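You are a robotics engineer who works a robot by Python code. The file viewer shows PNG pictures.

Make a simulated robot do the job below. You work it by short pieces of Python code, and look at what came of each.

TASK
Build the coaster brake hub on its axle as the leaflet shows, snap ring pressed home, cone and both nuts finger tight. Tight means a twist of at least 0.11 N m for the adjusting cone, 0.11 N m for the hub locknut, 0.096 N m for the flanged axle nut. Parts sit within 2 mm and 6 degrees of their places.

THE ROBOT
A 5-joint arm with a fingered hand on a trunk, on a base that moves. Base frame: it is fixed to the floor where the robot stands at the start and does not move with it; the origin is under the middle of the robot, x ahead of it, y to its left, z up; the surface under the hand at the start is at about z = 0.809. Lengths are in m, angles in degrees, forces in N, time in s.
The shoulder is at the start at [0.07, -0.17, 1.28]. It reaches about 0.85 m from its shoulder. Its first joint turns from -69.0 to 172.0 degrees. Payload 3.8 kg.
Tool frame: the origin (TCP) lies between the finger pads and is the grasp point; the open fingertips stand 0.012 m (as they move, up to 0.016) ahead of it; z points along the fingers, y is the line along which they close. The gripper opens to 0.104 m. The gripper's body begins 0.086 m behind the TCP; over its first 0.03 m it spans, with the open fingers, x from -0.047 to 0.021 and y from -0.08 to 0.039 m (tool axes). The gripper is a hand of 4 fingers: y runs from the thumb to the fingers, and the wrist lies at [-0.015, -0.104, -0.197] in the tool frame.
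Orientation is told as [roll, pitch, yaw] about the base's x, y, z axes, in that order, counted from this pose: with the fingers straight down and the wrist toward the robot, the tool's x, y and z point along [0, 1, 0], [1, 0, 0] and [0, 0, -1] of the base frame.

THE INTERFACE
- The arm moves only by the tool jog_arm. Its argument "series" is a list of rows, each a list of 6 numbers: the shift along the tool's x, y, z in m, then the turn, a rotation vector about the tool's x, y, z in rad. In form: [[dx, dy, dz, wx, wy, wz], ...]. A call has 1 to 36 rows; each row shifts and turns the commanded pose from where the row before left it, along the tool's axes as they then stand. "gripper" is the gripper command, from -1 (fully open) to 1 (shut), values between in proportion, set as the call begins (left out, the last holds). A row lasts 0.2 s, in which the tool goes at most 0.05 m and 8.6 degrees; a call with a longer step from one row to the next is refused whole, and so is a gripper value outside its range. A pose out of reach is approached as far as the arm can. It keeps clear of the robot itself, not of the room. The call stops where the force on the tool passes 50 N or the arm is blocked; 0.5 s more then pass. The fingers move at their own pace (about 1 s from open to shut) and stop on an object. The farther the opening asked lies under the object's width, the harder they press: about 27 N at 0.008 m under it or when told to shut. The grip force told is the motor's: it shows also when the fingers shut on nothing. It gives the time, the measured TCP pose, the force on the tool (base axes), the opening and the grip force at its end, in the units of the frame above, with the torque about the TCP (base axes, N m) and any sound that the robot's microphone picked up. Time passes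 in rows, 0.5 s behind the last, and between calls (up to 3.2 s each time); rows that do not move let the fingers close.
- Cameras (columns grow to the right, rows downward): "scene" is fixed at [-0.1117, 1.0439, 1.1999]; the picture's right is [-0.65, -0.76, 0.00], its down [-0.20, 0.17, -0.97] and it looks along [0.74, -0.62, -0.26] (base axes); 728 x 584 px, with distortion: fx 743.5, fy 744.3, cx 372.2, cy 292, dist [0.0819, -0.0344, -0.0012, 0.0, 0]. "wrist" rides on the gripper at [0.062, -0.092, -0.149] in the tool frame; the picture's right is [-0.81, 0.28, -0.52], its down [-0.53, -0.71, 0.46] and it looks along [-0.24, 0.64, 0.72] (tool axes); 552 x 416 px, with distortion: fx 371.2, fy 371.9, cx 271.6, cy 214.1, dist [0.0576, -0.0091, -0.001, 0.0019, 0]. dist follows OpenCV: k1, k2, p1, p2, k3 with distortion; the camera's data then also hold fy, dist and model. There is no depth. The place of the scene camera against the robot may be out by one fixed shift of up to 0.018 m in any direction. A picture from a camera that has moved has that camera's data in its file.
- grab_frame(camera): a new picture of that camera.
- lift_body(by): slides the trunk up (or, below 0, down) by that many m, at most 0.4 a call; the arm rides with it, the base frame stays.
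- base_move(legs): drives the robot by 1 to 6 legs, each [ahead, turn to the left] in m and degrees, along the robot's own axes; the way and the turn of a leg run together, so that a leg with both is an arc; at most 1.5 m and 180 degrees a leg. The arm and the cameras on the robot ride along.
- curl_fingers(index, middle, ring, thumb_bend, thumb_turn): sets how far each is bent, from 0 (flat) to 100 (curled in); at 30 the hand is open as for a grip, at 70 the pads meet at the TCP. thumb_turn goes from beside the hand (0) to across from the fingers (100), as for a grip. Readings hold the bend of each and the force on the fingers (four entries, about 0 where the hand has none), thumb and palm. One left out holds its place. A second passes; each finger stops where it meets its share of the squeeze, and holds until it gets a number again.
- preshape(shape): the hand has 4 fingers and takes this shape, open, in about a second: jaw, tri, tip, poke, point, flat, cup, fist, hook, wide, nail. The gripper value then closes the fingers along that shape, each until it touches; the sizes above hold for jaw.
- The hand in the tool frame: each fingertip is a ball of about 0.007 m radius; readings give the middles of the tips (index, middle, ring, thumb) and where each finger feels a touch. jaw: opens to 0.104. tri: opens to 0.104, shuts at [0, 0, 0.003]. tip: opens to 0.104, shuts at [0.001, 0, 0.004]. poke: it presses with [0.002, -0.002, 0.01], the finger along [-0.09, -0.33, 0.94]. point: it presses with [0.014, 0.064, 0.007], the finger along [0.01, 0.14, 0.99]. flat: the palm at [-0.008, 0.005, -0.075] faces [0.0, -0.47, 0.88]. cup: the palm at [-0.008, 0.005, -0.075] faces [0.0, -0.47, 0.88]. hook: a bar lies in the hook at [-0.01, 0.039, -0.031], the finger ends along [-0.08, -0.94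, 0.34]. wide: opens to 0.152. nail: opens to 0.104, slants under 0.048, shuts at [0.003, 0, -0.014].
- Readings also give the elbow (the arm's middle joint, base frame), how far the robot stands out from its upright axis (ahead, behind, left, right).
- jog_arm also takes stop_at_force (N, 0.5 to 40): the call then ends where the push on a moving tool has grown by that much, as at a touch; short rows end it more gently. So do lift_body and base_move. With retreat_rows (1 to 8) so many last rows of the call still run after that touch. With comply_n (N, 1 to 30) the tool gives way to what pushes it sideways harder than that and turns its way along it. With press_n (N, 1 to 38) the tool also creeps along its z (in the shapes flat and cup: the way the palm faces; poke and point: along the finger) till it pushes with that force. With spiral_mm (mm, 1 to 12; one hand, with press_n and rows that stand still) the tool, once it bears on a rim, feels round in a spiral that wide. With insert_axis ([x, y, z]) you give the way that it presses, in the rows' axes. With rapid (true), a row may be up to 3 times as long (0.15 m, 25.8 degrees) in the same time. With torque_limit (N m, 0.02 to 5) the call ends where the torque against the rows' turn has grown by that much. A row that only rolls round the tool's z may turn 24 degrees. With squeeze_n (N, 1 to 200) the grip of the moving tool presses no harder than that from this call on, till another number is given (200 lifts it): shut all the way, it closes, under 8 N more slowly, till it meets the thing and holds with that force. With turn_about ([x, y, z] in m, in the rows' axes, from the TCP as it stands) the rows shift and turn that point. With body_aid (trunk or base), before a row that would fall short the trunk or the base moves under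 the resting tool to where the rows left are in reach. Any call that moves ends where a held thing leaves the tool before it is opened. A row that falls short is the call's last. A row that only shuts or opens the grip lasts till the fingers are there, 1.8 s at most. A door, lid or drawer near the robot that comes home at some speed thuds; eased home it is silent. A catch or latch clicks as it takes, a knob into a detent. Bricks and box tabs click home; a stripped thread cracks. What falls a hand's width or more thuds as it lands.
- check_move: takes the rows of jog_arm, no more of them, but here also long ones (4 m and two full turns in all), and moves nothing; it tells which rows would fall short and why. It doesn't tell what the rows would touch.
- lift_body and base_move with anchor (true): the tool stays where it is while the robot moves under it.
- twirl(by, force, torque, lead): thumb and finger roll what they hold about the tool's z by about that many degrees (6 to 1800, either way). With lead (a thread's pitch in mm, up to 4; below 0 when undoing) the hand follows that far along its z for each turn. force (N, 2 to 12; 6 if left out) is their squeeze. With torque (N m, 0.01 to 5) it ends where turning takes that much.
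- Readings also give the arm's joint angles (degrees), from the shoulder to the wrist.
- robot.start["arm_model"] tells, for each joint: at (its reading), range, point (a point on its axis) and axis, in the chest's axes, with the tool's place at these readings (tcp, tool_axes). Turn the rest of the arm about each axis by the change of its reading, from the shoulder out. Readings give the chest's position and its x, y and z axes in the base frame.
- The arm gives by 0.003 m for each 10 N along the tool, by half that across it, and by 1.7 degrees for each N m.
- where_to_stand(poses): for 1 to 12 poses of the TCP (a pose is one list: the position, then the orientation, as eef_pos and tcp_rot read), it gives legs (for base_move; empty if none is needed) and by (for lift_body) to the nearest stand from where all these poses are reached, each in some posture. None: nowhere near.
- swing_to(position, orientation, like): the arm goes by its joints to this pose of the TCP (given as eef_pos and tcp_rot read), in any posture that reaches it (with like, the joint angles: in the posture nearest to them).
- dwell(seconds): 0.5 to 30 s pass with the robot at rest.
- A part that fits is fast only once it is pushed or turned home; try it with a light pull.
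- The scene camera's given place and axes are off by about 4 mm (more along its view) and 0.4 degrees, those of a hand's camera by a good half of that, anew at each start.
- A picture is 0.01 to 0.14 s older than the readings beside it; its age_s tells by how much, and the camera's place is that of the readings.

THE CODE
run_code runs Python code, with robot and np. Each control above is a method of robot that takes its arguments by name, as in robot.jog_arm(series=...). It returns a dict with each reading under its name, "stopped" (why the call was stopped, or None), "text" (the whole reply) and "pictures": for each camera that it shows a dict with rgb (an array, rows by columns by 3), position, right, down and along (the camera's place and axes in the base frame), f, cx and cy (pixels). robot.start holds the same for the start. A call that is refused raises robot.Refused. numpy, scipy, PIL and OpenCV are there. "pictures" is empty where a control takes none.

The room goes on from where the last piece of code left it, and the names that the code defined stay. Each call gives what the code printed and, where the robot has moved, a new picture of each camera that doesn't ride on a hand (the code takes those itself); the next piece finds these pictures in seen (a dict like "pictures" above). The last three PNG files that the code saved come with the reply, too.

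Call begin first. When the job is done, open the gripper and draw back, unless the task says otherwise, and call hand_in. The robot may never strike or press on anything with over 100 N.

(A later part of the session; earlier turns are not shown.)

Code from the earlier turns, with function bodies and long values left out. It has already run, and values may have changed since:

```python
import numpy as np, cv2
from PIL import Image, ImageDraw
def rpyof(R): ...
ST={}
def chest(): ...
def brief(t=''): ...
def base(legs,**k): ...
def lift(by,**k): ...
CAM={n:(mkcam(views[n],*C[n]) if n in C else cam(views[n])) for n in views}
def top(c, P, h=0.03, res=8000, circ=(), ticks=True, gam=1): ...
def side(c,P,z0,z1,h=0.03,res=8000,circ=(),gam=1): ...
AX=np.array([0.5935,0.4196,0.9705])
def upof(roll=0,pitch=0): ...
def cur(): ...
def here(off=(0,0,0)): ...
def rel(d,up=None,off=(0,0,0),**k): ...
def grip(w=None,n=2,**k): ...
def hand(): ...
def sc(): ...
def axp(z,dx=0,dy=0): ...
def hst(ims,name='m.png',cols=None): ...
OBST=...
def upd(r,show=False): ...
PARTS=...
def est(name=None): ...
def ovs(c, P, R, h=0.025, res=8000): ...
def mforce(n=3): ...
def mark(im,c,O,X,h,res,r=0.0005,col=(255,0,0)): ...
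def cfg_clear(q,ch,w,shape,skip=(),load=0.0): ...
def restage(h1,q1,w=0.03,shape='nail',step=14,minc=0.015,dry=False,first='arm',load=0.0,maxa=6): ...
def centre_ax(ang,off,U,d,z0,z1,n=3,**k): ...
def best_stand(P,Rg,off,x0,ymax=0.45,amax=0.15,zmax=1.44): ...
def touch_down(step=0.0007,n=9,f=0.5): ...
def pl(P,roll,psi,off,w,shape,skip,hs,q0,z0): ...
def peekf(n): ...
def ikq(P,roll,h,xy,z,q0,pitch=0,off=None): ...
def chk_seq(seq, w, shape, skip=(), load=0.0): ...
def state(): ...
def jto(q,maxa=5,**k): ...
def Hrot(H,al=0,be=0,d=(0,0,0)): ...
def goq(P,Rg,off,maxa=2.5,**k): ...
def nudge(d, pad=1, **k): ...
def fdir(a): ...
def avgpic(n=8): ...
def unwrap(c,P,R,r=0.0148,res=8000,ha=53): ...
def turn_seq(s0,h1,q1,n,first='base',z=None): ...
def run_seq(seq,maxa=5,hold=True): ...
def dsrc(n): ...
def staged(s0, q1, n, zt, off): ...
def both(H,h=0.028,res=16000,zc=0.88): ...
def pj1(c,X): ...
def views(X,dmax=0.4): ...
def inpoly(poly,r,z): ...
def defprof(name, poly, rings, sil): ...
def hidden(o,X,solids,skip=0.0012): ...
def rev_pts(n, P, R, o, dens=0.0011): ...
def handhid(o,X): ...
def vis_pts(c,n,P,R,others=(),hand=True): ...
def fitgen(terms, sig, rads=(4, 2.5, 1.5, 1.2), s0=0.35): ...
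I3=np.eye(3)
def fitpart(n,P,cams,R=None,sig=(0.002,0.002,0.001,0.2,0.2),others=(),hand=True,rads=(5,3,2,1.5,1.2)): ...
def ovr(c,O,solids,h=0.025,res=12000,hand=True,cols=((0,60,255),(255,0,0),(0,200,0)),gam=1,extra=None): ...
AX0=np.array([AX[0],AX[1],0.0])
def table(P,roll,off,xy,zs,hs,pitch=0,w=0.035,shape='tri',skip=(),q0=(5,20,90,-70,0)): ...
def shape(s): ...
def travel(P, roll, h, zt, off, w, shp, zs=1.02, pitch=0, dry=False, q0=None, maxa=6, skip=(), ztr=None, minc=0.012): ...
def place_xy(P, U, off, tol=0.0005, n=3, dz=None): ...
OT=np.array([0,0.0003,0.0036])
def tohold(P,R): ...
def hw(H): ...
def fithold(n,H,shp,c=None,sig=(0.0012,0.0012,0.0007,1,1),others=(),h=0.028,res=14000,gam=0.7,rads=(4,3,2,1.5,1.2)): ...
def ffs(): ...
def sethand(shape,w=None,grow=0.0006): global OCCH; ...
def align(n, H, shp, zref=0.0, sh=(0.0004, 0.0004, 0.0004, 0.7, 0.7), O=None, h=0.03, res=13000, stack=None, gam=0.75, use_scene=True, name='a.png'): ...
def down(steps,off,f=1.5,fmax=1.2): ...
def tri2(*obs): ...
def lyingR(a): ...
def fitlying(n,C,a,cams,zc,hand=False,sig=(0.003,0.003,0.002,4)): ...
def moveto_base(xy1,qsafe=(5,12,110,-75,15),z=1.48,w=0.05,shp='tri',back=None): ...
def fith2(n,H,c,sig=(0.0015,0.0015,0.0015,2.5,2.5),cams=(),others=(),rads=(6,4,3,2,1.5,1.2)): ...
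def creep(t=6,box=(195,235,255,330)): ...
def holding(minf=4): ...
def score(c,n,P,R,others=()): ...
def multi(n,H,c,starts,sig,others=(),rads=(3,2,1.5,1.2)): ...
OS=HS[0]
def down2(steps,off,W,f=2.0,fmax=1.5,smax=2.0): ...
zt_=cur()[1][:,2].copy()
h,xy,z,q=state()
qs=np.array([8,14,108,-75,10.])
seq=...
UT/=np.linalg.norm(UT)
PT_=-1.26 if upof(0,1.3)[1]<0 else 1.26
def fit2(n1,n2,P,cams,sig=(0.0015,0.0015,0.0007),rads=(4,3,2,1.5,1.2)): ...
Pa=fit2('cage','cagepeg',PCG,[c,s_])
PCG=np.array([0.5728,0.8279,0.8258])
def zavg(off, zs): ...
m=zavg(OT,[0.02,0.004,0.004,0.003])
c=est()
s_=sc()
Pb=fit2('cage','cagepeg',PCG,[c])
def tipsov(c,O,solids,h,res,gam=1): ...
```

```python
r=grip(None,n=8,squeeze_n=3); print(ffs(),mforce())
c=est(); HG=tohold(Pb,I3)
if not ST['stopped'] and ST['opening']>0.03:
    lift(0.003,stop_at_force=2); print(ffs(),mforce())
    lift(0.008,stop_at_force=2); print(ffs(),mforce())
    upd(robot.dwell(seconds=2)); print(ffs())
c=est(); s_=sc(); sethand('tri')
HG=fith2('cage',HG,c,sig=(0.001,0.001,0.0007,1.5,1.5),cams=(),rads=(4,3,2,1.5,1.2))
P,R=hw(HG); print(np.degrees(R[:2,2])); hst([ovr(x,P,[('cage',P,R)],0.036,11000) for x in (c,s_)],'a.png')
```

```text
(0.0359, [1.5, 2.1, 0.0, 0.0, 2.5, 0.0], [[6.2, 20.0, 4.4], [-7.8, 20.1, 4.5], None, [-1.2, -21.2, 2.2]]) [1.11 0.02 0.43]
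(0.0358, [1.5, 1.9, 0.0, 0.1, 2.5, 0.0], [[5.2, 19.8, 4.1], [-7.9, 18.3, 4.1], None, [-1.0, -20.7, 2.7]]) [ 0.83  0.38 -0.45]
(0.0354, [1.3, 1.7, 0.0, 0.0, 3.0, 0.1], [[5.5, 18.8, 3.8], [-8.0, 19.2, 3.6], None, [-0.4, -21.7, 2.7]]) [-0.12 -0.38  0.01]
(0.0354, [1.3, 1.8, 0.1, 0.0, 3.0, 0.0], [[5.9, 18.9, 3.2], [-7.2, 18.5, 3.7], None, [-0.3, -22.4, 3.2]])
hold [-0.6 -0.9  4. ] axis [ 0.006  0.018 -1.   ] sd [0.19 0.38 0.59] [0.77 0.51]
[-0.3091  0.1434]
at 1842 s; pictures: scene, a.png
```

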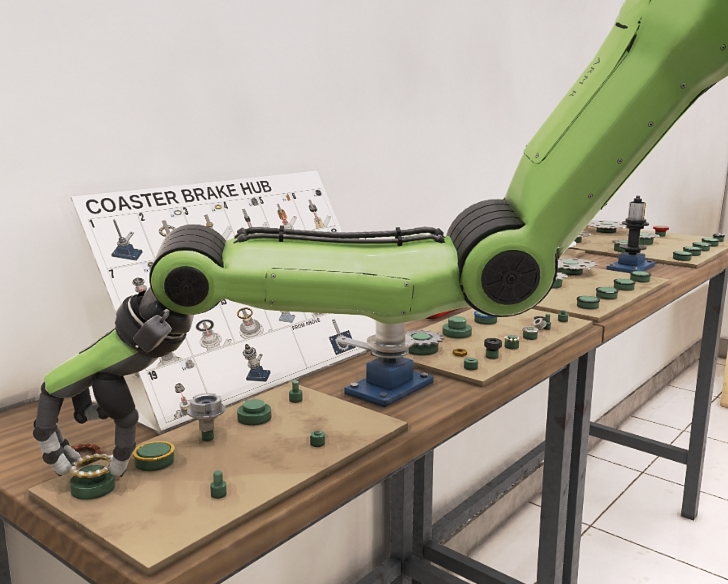

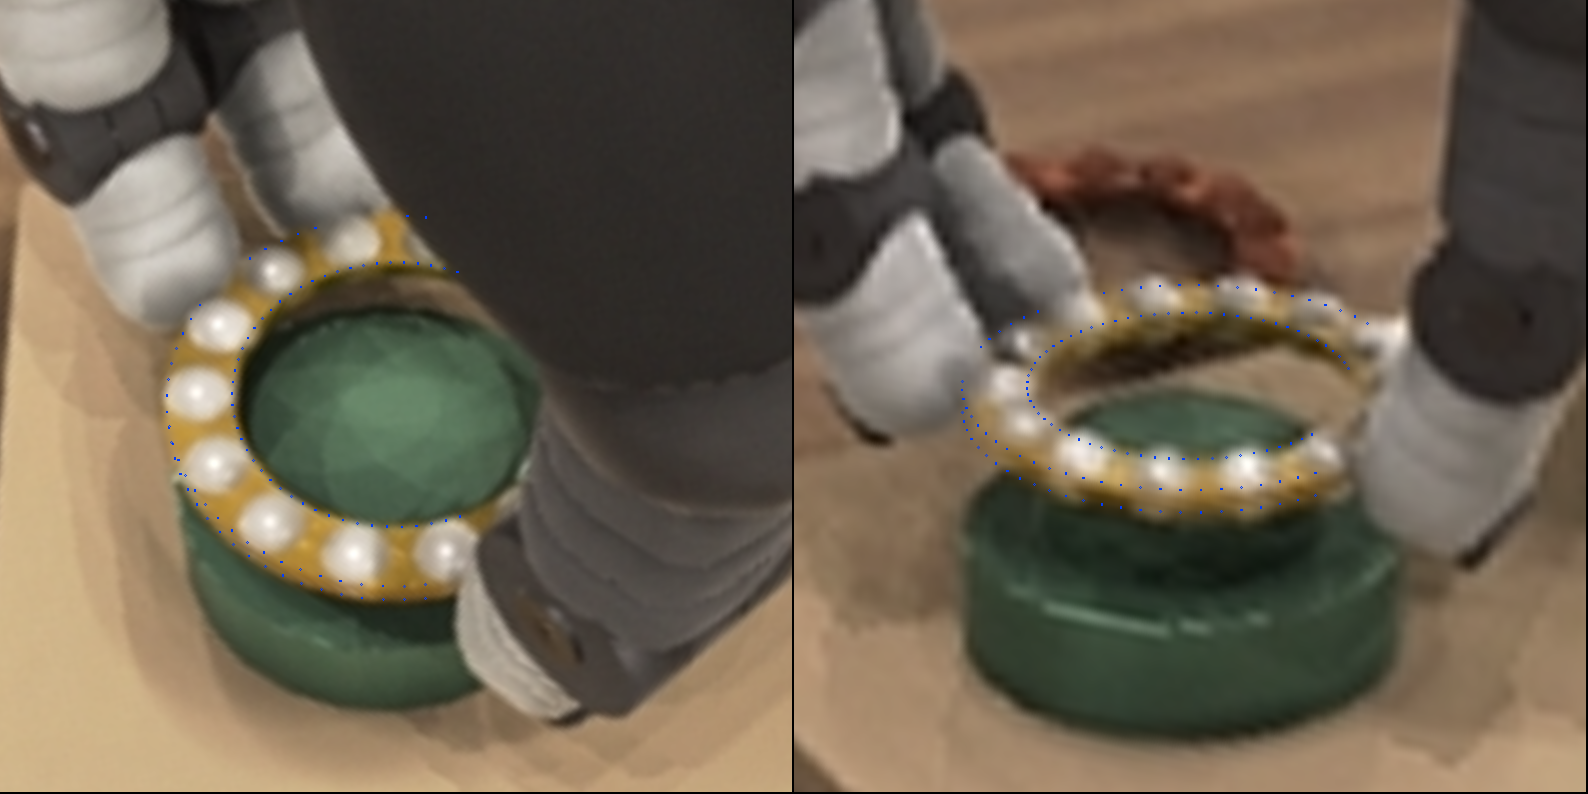

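```python
PARTS.pop('cage1',None); PARTS['cpeg1']=(0.5728,0.8279,0.02,0.829)
OG=HG[0]; UG=HG[1][:,2]
travel(axp(0.995),0,18,1.44,OG,0.036,'tri',zs=1.005,pitch=PT_,maxa=5); print(ffs())
c=place_xy(AX,UG,OG); print(here(OG))
lift(0.936-here(OG)[2],stop_at_force=2); print(ffs(),mforce())
e=align('cage',HG,'tri',0,O=axp(0.925),h=0.042,res=11000,gam=1)
```

```text
travel (0.0321, (32.1, 'thumb0', 'axle'), (0.131, 'wrist-axle'), [0.594, 0.42, 1.009]) 1.005 psi 12.7 q [13.0, 4.0, 99.0, -74.0, 6.0] end (0.0237, (23.7, 'thumb0', 'axle'), (0.121, 'wrist-axle'))
 t 1851.2 p [0.5923, 0.4273, 0.9975] rpy [0.0, -1.4, 13.4] F [-0.7, 0.5, -0.5] T [0.01, 0.01, 0.0] op 0.0351 g 3.1 q [12.8, 3.6, 98.6, -73.1, 5.6] base [0.0031, 0.4261, 18.6] cz 1.4414
(0.0351, [1.3, 1.4, 0.1, 0.1, 2.6, 0.0], [[6.3, 18.3, 4.0], [-7.7, 18.9, 4.3], None, [-0.3, -20.6, 4.2]])
[0.5936 0.4191 0.9936]
(0.0356, [1.2, 1.9, 0.1, 0.0, 3.0, 0.0], [[5.8, 18.9, 4.3], [-8.3, 18.7, 3.7], None, [-0.1, -20.9, 2.8]]) [ 0.11 -0.22 -0.28]
n 42 off [ 0.35 -0.45] z 0.9367 dhold [-0.  -0.   0.5] cam [-0.2 -0.2 -0.1] axis [ 0.1 -0.1]
at 1857 s; pictures: scene, a.png
```

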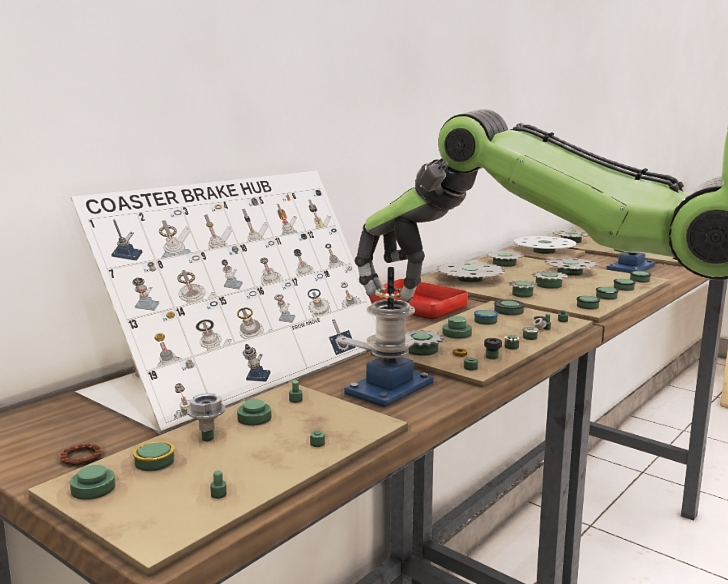

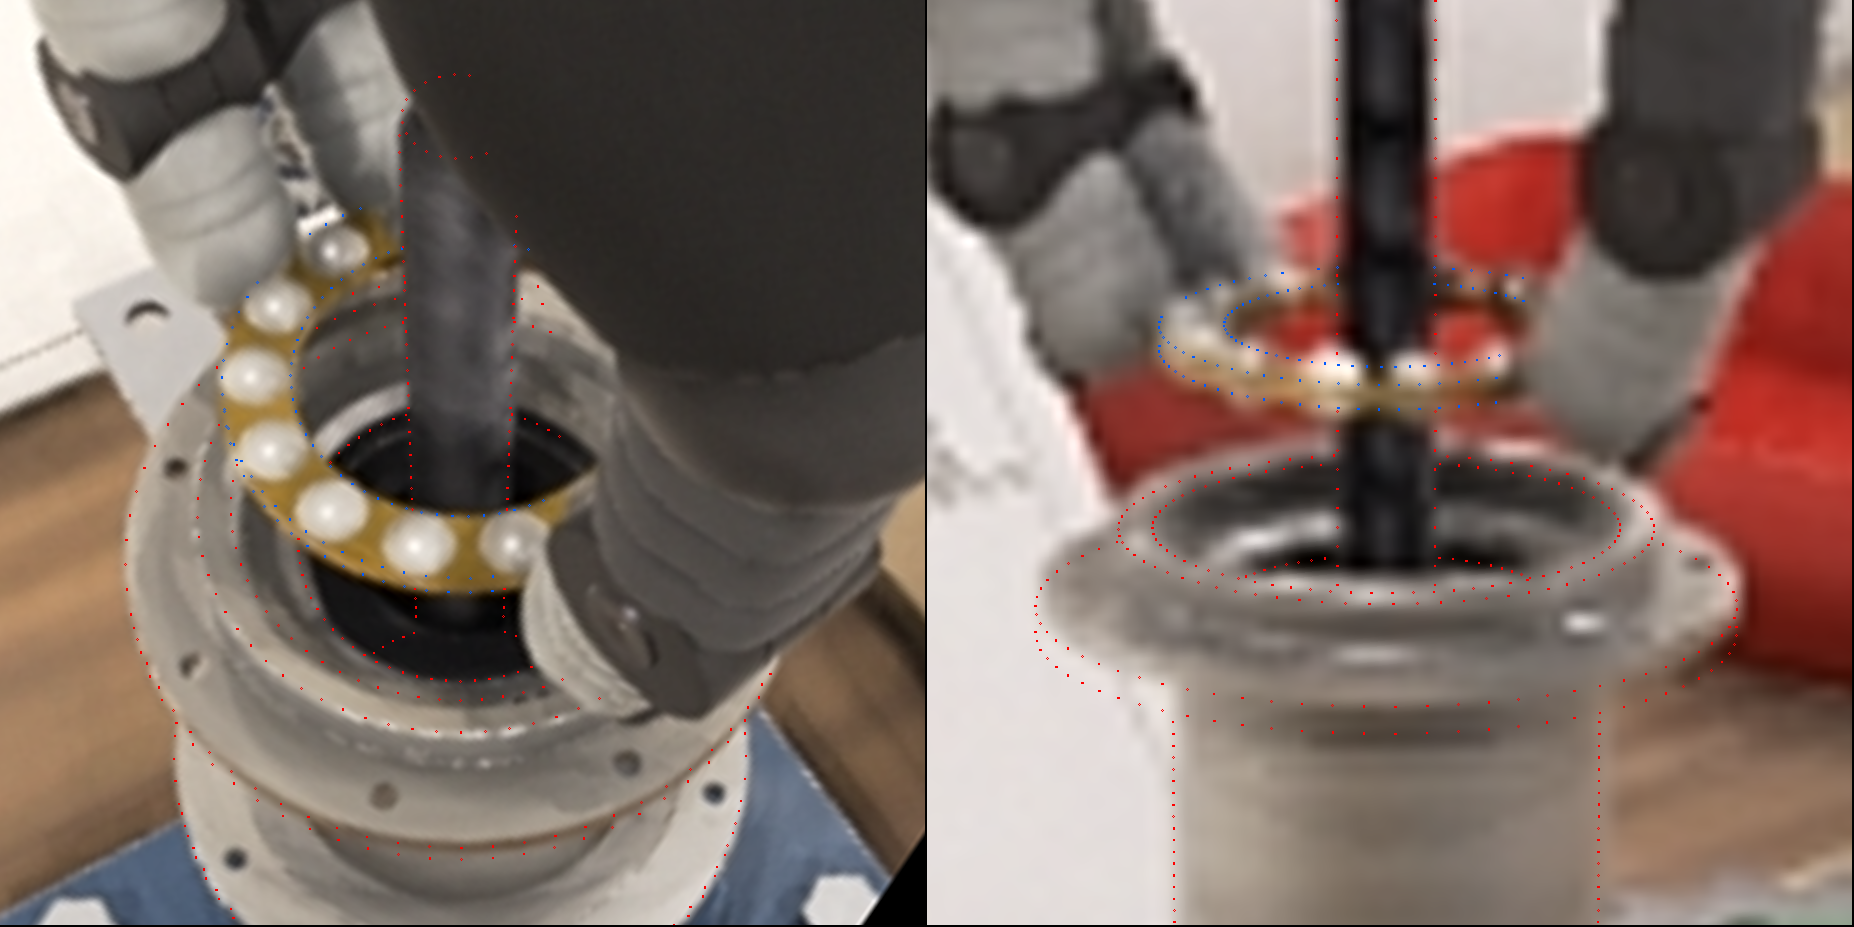

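```python
STACK=[('axle',AX0,I3),('shell',axp(0.8903),I3)]
ok=down([0.005,0.002,0.001,0.0007,0.0007,0.0007,0.0007],OG,1.5,0.6)
e=align('cage',HG,'tri',0,O=axp(0.922),h=0.036,res=13000,gam=1); print(ffs())
```

```text
[0.5942 0.4194 0.9314] [ 0.21 -0.14 -0.36] [1.3, 1.9, 0.0, 0.1, 3.1, 0.0] 
[0.593  0.4198 0.9291] [-0.02  0.33 -0.11] [1.3, 1.8, 0.1, 0.0, 3.1, 0.0] 
[0.5931 0.4199 0.9291] [ 0.    0.16 -0.34] [1.3, 1.9, 0.0, 0.1, 3.1, 0.0] 
[0.5929 0.4192 0.9285] [-0.25 -0.03 -0.33] [1.3, 1.9, 0.0, 0.0, 3.2, 0.0] 
[0.5945 0.4197 0.9266] [0.46 0.35 1.12] [1.4, 3.3, 0.1, 0.0, 3.0, 0.0] 
n 39 off [ 0.08 -0.73] z 0.9274 dhold [-0.   0.   0.6] cam [-0.4 -0.1 -0.1] axis [ 0.2 -0. ]
(0.0357, [1.4, 3.3, 0.1, 0.0, 3.0, 0.0], [[6.2, 18.7, 4.0], [-6.9, 21.2, 8.0], None, [-0.2, -20.4, 2.2]])
at 1865 s; pictures: scene, a.png
```

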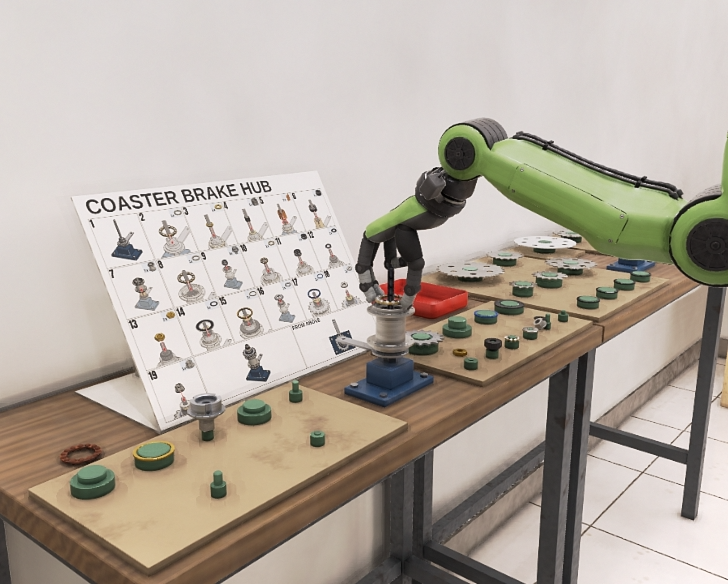

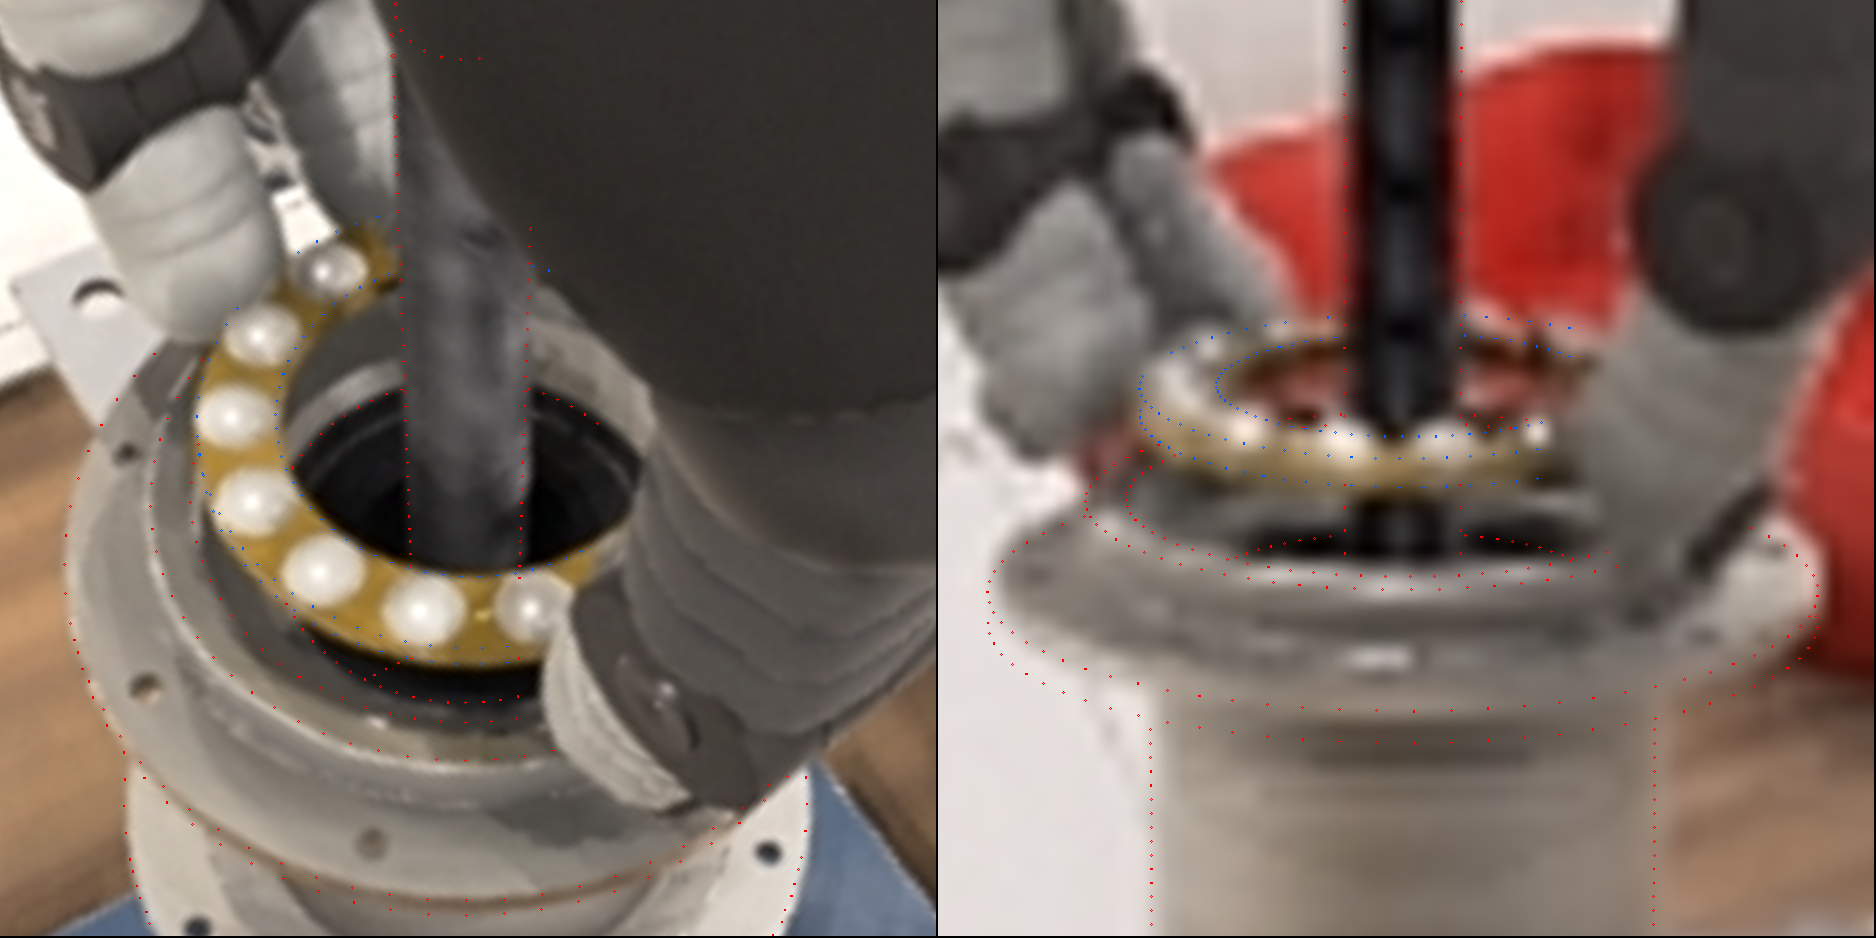

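```python
lift(0.0006); rel([0,0.0005,0],None,OG,pad=1,chk=False); print(mforce(),ffs())
grip(0.044,n=2); print(ffs()); grip(0.052,n=1)
lift(0.075,stop_at_force=3)
c=est(); s_=sc(); sethand('tri')
Pk,Rk=fitpart('cage',axp(0.9165),[c],sig=(0.0005,0.0005,0.002,3,3),others=STACK)
hst([ovr(x,axp(0.917),[('cage',Pk,Rk)]+STACK,0.036,12000,cols=((0,60,255),(255,0,0))) for x in (c,s_)],'a.png')
```

```text
[ 0.4  -0.25  0.52] (0.0357, [1.2, 2.5, 0.0, 0.1, 3.1, 0.0], [[6.4, 19.5, 3.6], [-8.1, 19.8, 6.2], None, [0.2, -20.5, 3.3]])
(0.0428, [0.0, 0.1, 0.0, 0.0, 0.0, 0.0], [])
cage [0.5937 0.4197 0.9166] d [0.2 0.1 0.1] sd [0.31 0.13 0.69] tilt [0.3 0.7]
at 1874 s; pictures: scene, a.png
```

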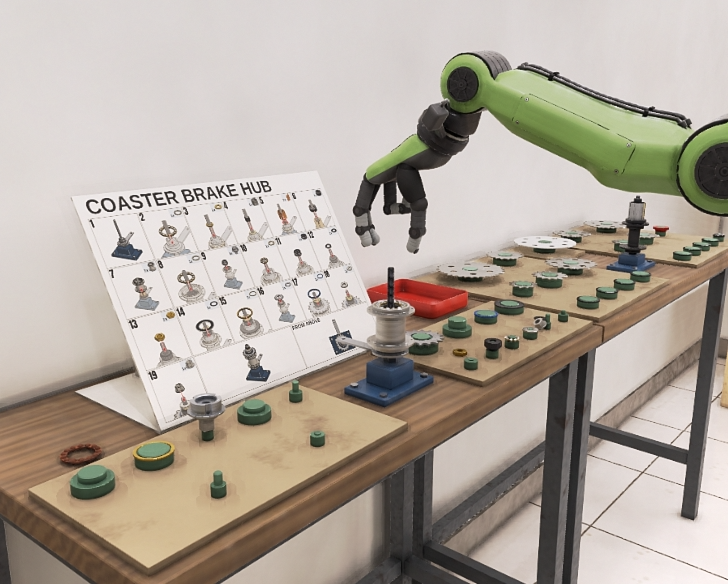

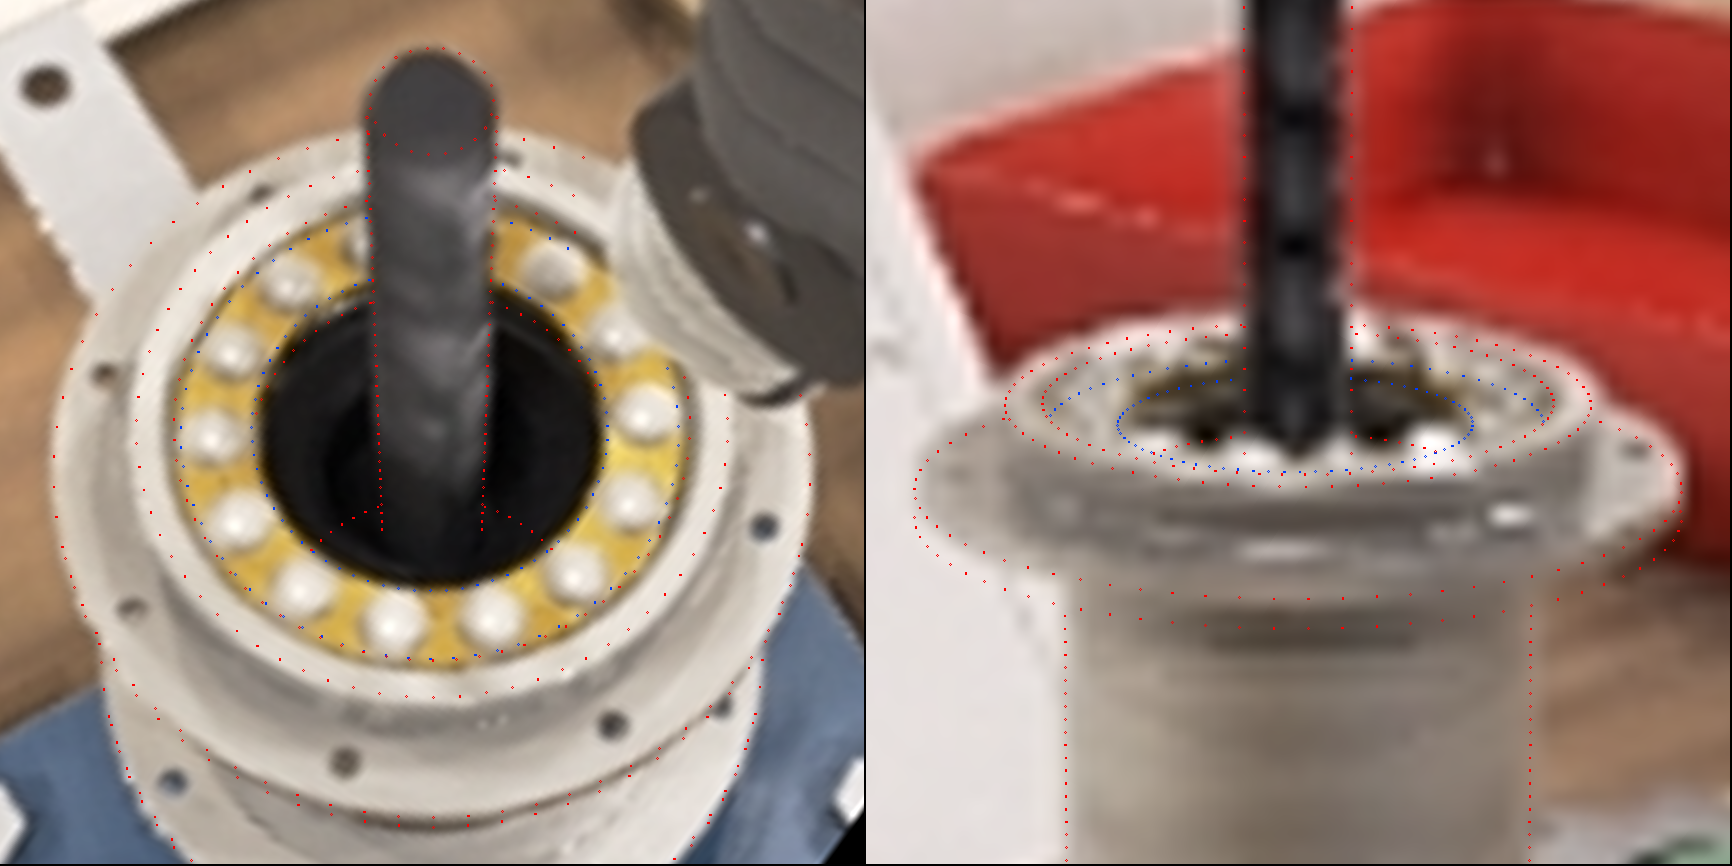

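```python
PD=np.array([0.598,0.6887,0.858])
ims=[side(x,PD,0.808,0.872,0.028,11000) for x in (CAM['drv2'],s_)]+[top(CAM['drv2'],PD,0.028,11000,(0.005,0.0125,0.017))]
hst(ims,'a.png'); print(views(PD)[:8])
```

```text
[(np.float64(0.128), 'drv2', [125.0, 164.0]), (np.float64(0.189), 'drv1', [101.0, 267.0]), (np.float64(0.236), 'g7', [298.0, 258.0]), (np.float64(0.249), 'f3', [249.0, 268.0]), (np.float64(0.251), 'g5', [286.0, 267.0]), (np.float64(0.253), 'd4', [256.0, 186.0]), (np.float64(0.257), 'g3', [234.0, 194.0]), (np.float64(0.266), 'g6', [233.0, 207.0])]
at 1874 s; pictures: a.png
```

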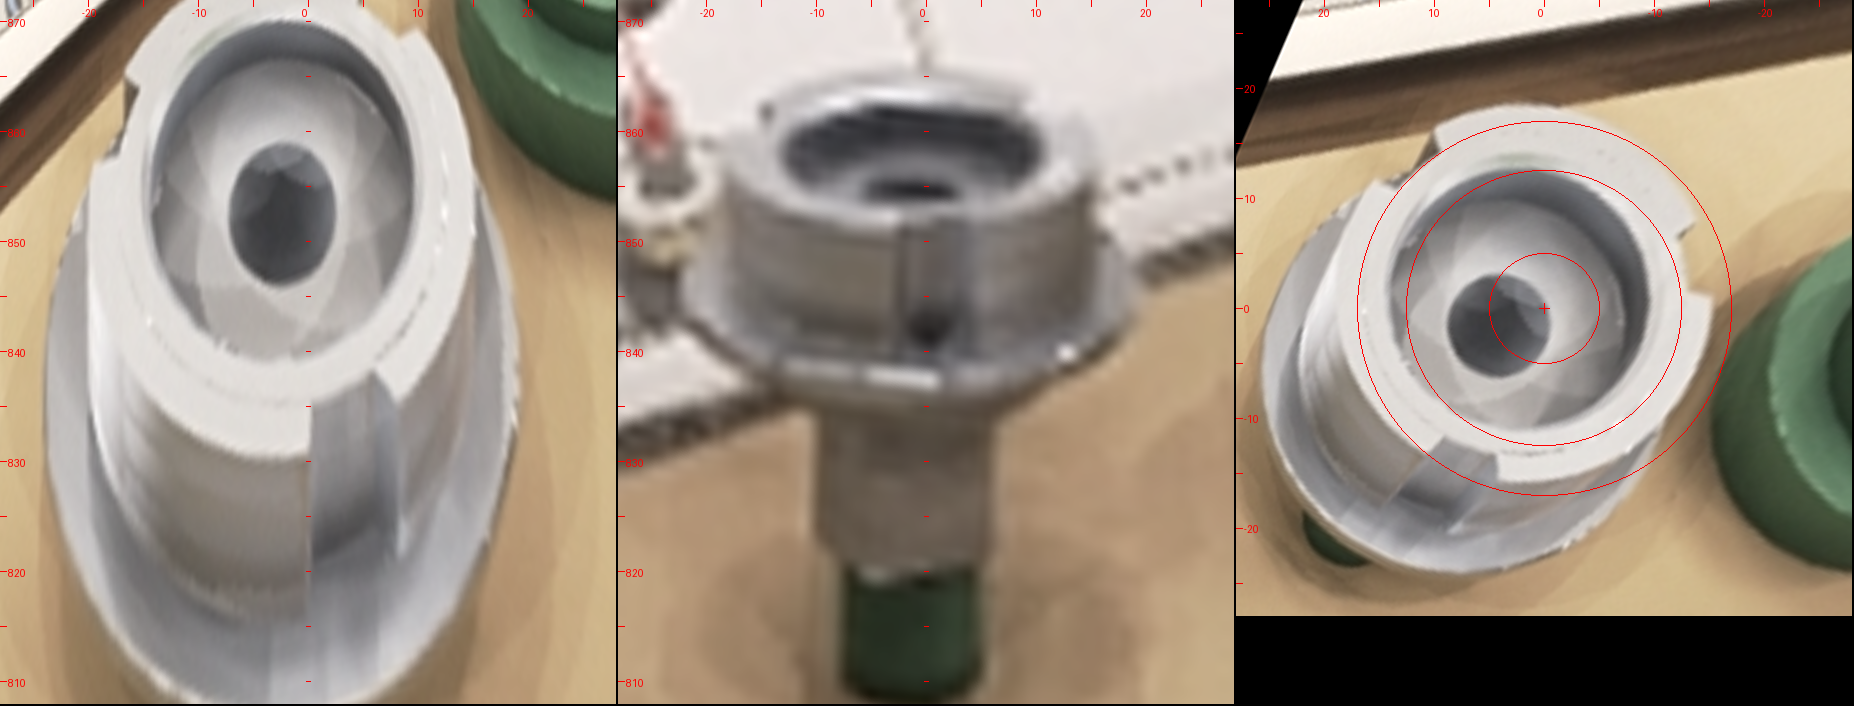

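```python
defprof('driver',[(4.8,-36),(7.8,-36),(8.3,-35),(8.3,-19),(14,-17.5),(17,-14),(21.3,-13),(21.3,-11.5),(17.2,-11.5),(17.2,0),(12.3,0),(11.7,-0.6),(11.7,-4),(4.8,-6)],
  [(17.2,0),(11.8,-0.5),(21.3,-11.6),(4.8,-6),(8.1,-35.7)],[(8.3,-20,8.3,-35),(17.2,-1,17.2,-11)])
cs=[CAM['drv2'],CAM['drv1'],s_]
PD,_=fitpart('driver',[0.599,0.6905,0.858],cs,hand=False,sig=(0.002,0.002,0.002,0.1,0.1))
hst([ovr(c,PD-[0,0,0.012],[('driver',PD,I3)],0.03,10000,hand=False) for c in cs],'a.png')
xy=chest()[0][:2]
table(PD-[0,0,0.0035],0,OT,xy,(1.33,1.40),(30,34,38),w=0.046,skip=('driver',),pitch=PT_)
table(axp(0.931),0,OT,xy,(1.25,1.33,1.39),(6,10,14),w=0.046,skip=('hub',),pitch=PT_)
```

```text
driver [0.5996 0.6904 0.8577] d [ 0.6 -0.1 -0.3] sd [0.05 0.04 0.09] tilt [-0.1 -0. ]
z 1.33 h 30 psi 42 [29.0, -8.0, 67.0, -58.0, -11.0] m 15 (0.087, 'wrist-driver') [(33.8, 'index0', 'spacer'), (36.0, 'thumb0', 'C')]
z 1.33 h 34 psi 40 [27.0, -4.0, 71.0, -60.0, -5.0] m 19 (0.087, 'wrist-driver') [(34.7, 'index0', 'spacer'), (36.0, 'thumb0', 'C')]
z 1.33 h 38 psi 38 [25.0, 0.0, 75.0, -61.0, 0.0] m 23 (0.087, 'wrist-driver') [(35.6, 'index0', 'spacer'), (36.1, 'thumb0', 'C')]
z 1.40 h 30 psi 41 [31.0, -7.0, 49.0, -43.0, -10.0] m 16 (0.087, 'wrist-driver') [(34.2, 'index0', 'spacer'), (36.0, 'thumb0', 'C')]
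z 1.40 h 34 psi 39 [29.0, -3.0, 54.0, -45.0, -5.0] m 20 (0.087, 'wrist-driver') [(34.9, 'index0', 'spacer'), (36.0, 'thumb0', 'C')]
z 1.40 h 38 psi 38 [26.0, 0.0, 59.0, -47.0, 0.0] m 23 (0.087, 'wrist-driver') [(35.6, 'index0', 'spacer'), (36.1, 'thumb0', 'C')]
z 1.25 h 6 psi 23 [28.0, -11.0, 103.0, -94.0, -15.0] m 12 (0.063, 'wrist-axle') [(13.5, 'ring0', 'axle'), (13.5, 'ring1', 'axle')]
z 1.25 h 10 psi 19 [26.0, -6.0, 106.0, -95.0, -9.0] m 17 (0.063, 'wrist-axle') [(13.5, 'ring0', 'axle'), (13.5, 'ring1', 'axle')]
z 1.25 h 14 psi 15 [25.0, -1.0, 110.0, -96.0, -1.0] m 19 (0.063, 'wrist-axle') [(13.5, 'ring0', 'axle'), (13.5, 'ring1', 'axle')]
z 1.33 h 6 psi 22 [21.0, -10.0, 95.0, -80.0, -15.0] m 13 (0.063, 'wrist-axle') [(13.5, 'ring0', 'axle'), (13.5, 'ring1', 'axle')]
z 1.33 h 10 psi 19 [19.0, -6.0, 99.0, -80.0, -8.0] m 17 (0.063, 'wrist-axle') [(13.5, 'ring0', 'axle'), (13.5, 'ring1', 'axle')]
z 1.33 h 14 psi 15 [18.0, -1.0, 102.0, -81.0, -1.0] m 22 (0.063, 'wrist-axle') [(13.5, 'ring0', 'axle'), (13.5, 'ring1', 'axle')]
z 1.39 h 6 psi 20 [18.0, -9.0, 87.0, -68.0, -14.0] m 14 (0.063, 'wrist-axle') [(13.5, 'ring0', 'axle'), (13.5, 'ring1', 'axle')]
z 1.39 h 10 psi 18 [16.0, -5.0, 91.0, -69.0, -8.0] m 18 (0.063, 'wrist-axle') [(13.5, 'ring0', 'axle'), (13.5, 'ring1', 'axle')]
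z 1.39 h 14 psi 15 [15.0, -1.0, 94.0, -70.0, -1.0] m 22 (0.063, 'wrist-axle') [(13.5, 'ring0', 'axle'), (13.5, 'ring1', 'axle')]
at 1874 s; pictures: a.png
```

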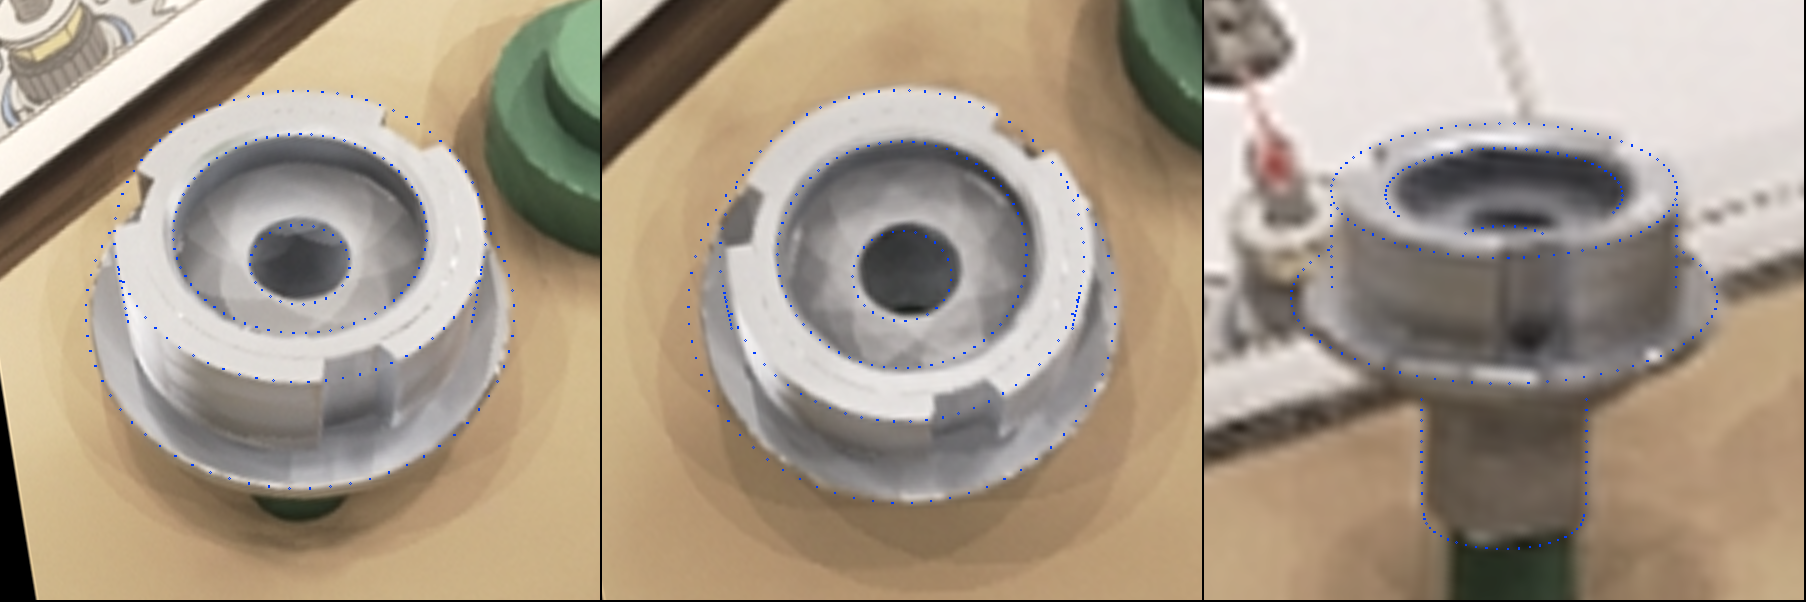

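```python
PARTS.pop('C',None)
defprof('driver',[(4.8,-36),(7.8,-36),(8.3,-35),(8.3,-19),(14,-17.5),(17,-14),(20.9,-13),(20.9,-11.5),(17.2,-11.5),(17.2,0),(12.3,0),(11.7,-0.6),(11.7,-4),(4.8,-5.5)],
  [(17.2,0),(11.8,-0.5),(20.9,-11.8),(4.8,-5.5),(8.1,-35.7)],[(8.3,-20,8.3,-35),(17.2,-1,17.2,-11)])
grip(0.047,n=2,squeeze_n=5)
travel(PD+[0,0,0.035],0,34,1.37,OT,0.047,'tri',zs=1.0,pitch=PT_)
c=place_xy(PD,UT,OT); sethand('tri'); Pw,_=fitpart('driver',PD,[c],sig=(0.0015,0.0015,0.0005,0.1,0.1))
m=zavg(OT,[0.015,0.003,0.003])
rel(np.r_[(PD-m)[:2],0],None,OT,pad=1,chk=False)
lift(PD[2]-0.0035-m[2],stop_at_force=2); print(mforce(),ffs())
c=est(); s_=sc(); sethand('tri'); Pw,_=fitpart('driver',PD,[c],sig=(0.0015,0.0015,0.0005,0.1,0.1)); print(np.round(cur()[1].T@(Pw-here(OT))*1e3,1),here(OT),rpyof(cur()[1]))
hst([tipsov(x,PD-[0,0,0.005],[('driver',P_,I3)],0.042,10000) for x,P_ in ((c,Pw),(s_,PD))],'a.png')
```

```text
travel (0.0606, (60.6, 'thumb0', 'axle'), (0.158, 'wrist-axle'), [0.593, 0.42, 1.037]) 1.004 psi 40.0 q [27.0, -4.0, 71.0, -60.0, -5.0] end (0.0264, (26.4, 'thumb0', 'driver'), (0.124, 'wrist-driver'))
 t 1880.8 p [0.5984, 0.6933, 0.8971] rpy [0.2, -1.3, 40.3] F [-1.2, 0.2, 0.3] T [-0.02, 0.05, -0.02] op 0.0468 g 0.2 q [27.1, -3.8, 70.8, -59.8, -5.4] base [0.0041, 0.4226, 34.1] cz 1.3702
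driver [0.5993 0.6901 0.8582] d [-0.3 -0.2  0.5] sd [0.2  0.07 0.34] tilt [ 0. -0.]
avg [0.5994 0.69   0.8724] [0.4 0.3 0.1]
[ 0.19 -0.1  -0.04] (0.0468, [0.1, 0.0, 0.0, 0.0, 0.0, 0.1], [])
driver [0.5999 0.6915 0.858 ] d [0.4 1.1 0.4] sd [0.23 0.07 0.33] tilt [-0. -0.]
[-0.6 -0.8 -4.1] [0.6002 0.6925 0.854 ] [ 0.2945 -1.1876 39.6332]
at 1889 s; pictures: scene, a.png
```

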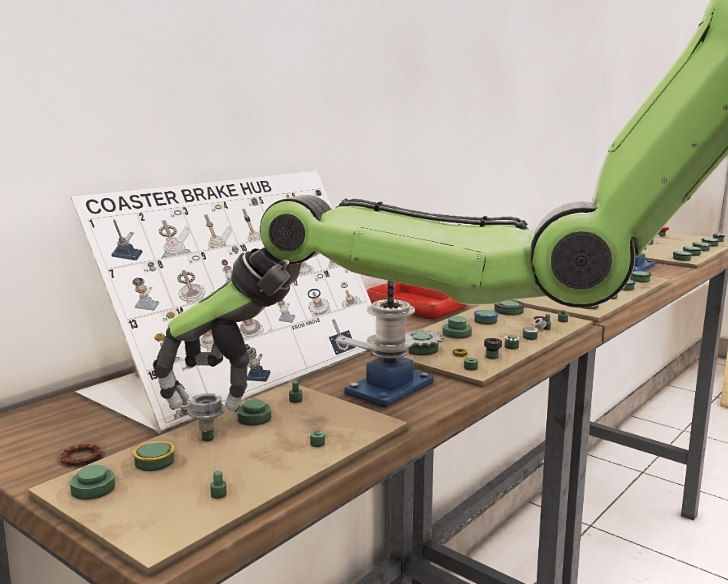

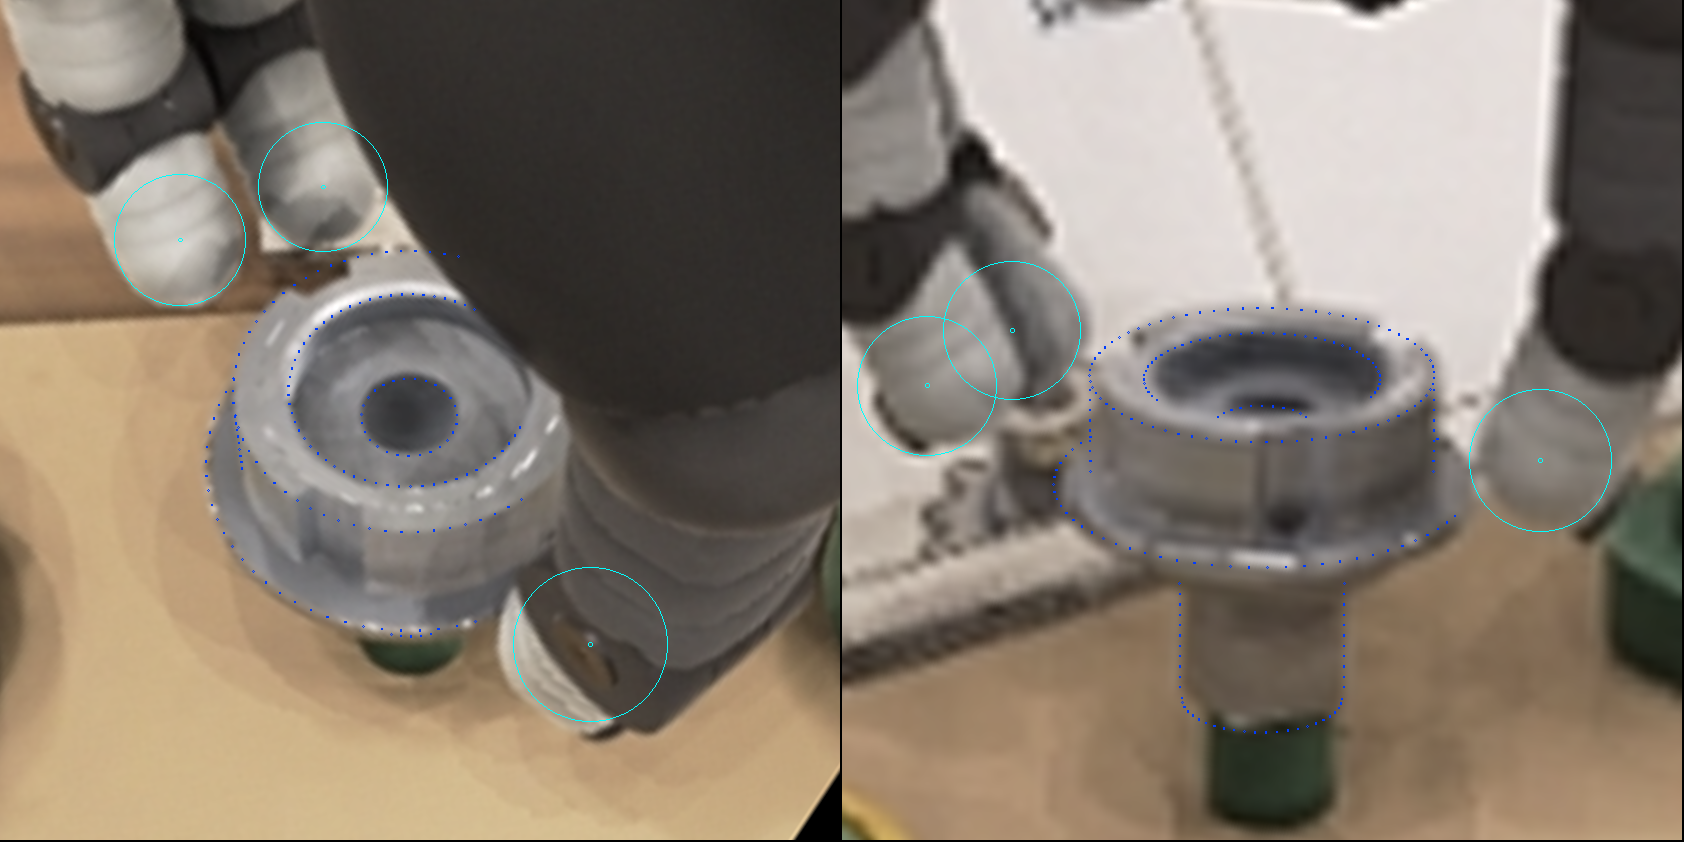

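```python
r=grip(None,n=7,squeeze_n=5); print(ffs(),mforce())
c=est(); sethand('tri'); Pw,Rw=fitpart('driver',Pw,[c],sig=(0.001,0.001,0.0005,1,1)); HD=tohold(Pw,Rw)
if not ST['stopped'] and ST['opening']>0.022:
    r=grip(None,n=2,squeeze_n=6.5)
    for d in (0.003,0.008,0.015):
        lift(d,stop_at_force=4); print(ffs(),mforce())
    upd(robot.dwell(seconds=2)); print(ffs())
c=est(); s_=sc(); sethand('tri')
HD=fith2('driver',HD,c,sig=(0.001,0.001,0.0005,1.5,1.5),cams=(),rads=(4,3,2,1.5,1.2))
P,R=hw(HD); print(np.degrees(R[:2,2])); hst([ovr(x,P-[0,0,0.012],[('driver',P,R)],0.036,11000) for x in (c,s_)],'a.png')
```

```text
(0.0283, [1.1, 3.1, 0.0, 0.1, 4.3, 0.0], [[6.2, 14.8, 4.2], [-6.9, 15.9, 4.5], None, [-0.2, -17.7, 2.9]]) [-0.26 -0.06  0.04]
driver [0.5996 0.691  0.8582] d [-0.3 -0.5  0.1] sd [0.27 0.1  0.39] tilt [ 0.4 -0.4]
(0.026, [2.0, 4.2, 0.0, 0.0, 5.8, 0.0], [[6.0, 15.0, 4.1], [-6.9, 15.9, 4.0], None, [0.1, -17.9, 2.8]]) [-0.24  0.06 -1.24]
(0.026, [2.0, 4.3, 0.0, 0.0, 5.8, 0.0], [[5.8, 15.3, 4.3], [-7.4, 16.4, 4.6], None, [0.0, -18.3, 2.6]]) [-0.09  0.12 -1.57]
(0.0259, [2.2, 4.6, 0.0, 0.0, 6.4, 0.0], [[5.9, 15.0, 4.0], [-7.1, 16.0, 4.1], None, [-0.9, -17.8, 2.6]]) [ 0.02  0.27 -1.42]
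(0.0264, [3.0, 3.4, 0.0, 0.0, 5.9, 0.0], [[6.0, 15.2, 4.2], [-6.9, 16.5, 4.4], None, [-0.2, -17.9, 3.4]])
hold [-0.5 -1.1 -0.5] axis [ 0.027  0.014 -1.   ] sd [0.13 0.26 0.41] [0.5  0.45]
[-1.0604  0.7039]
at 1900 s; pictures: scene, a.png
```

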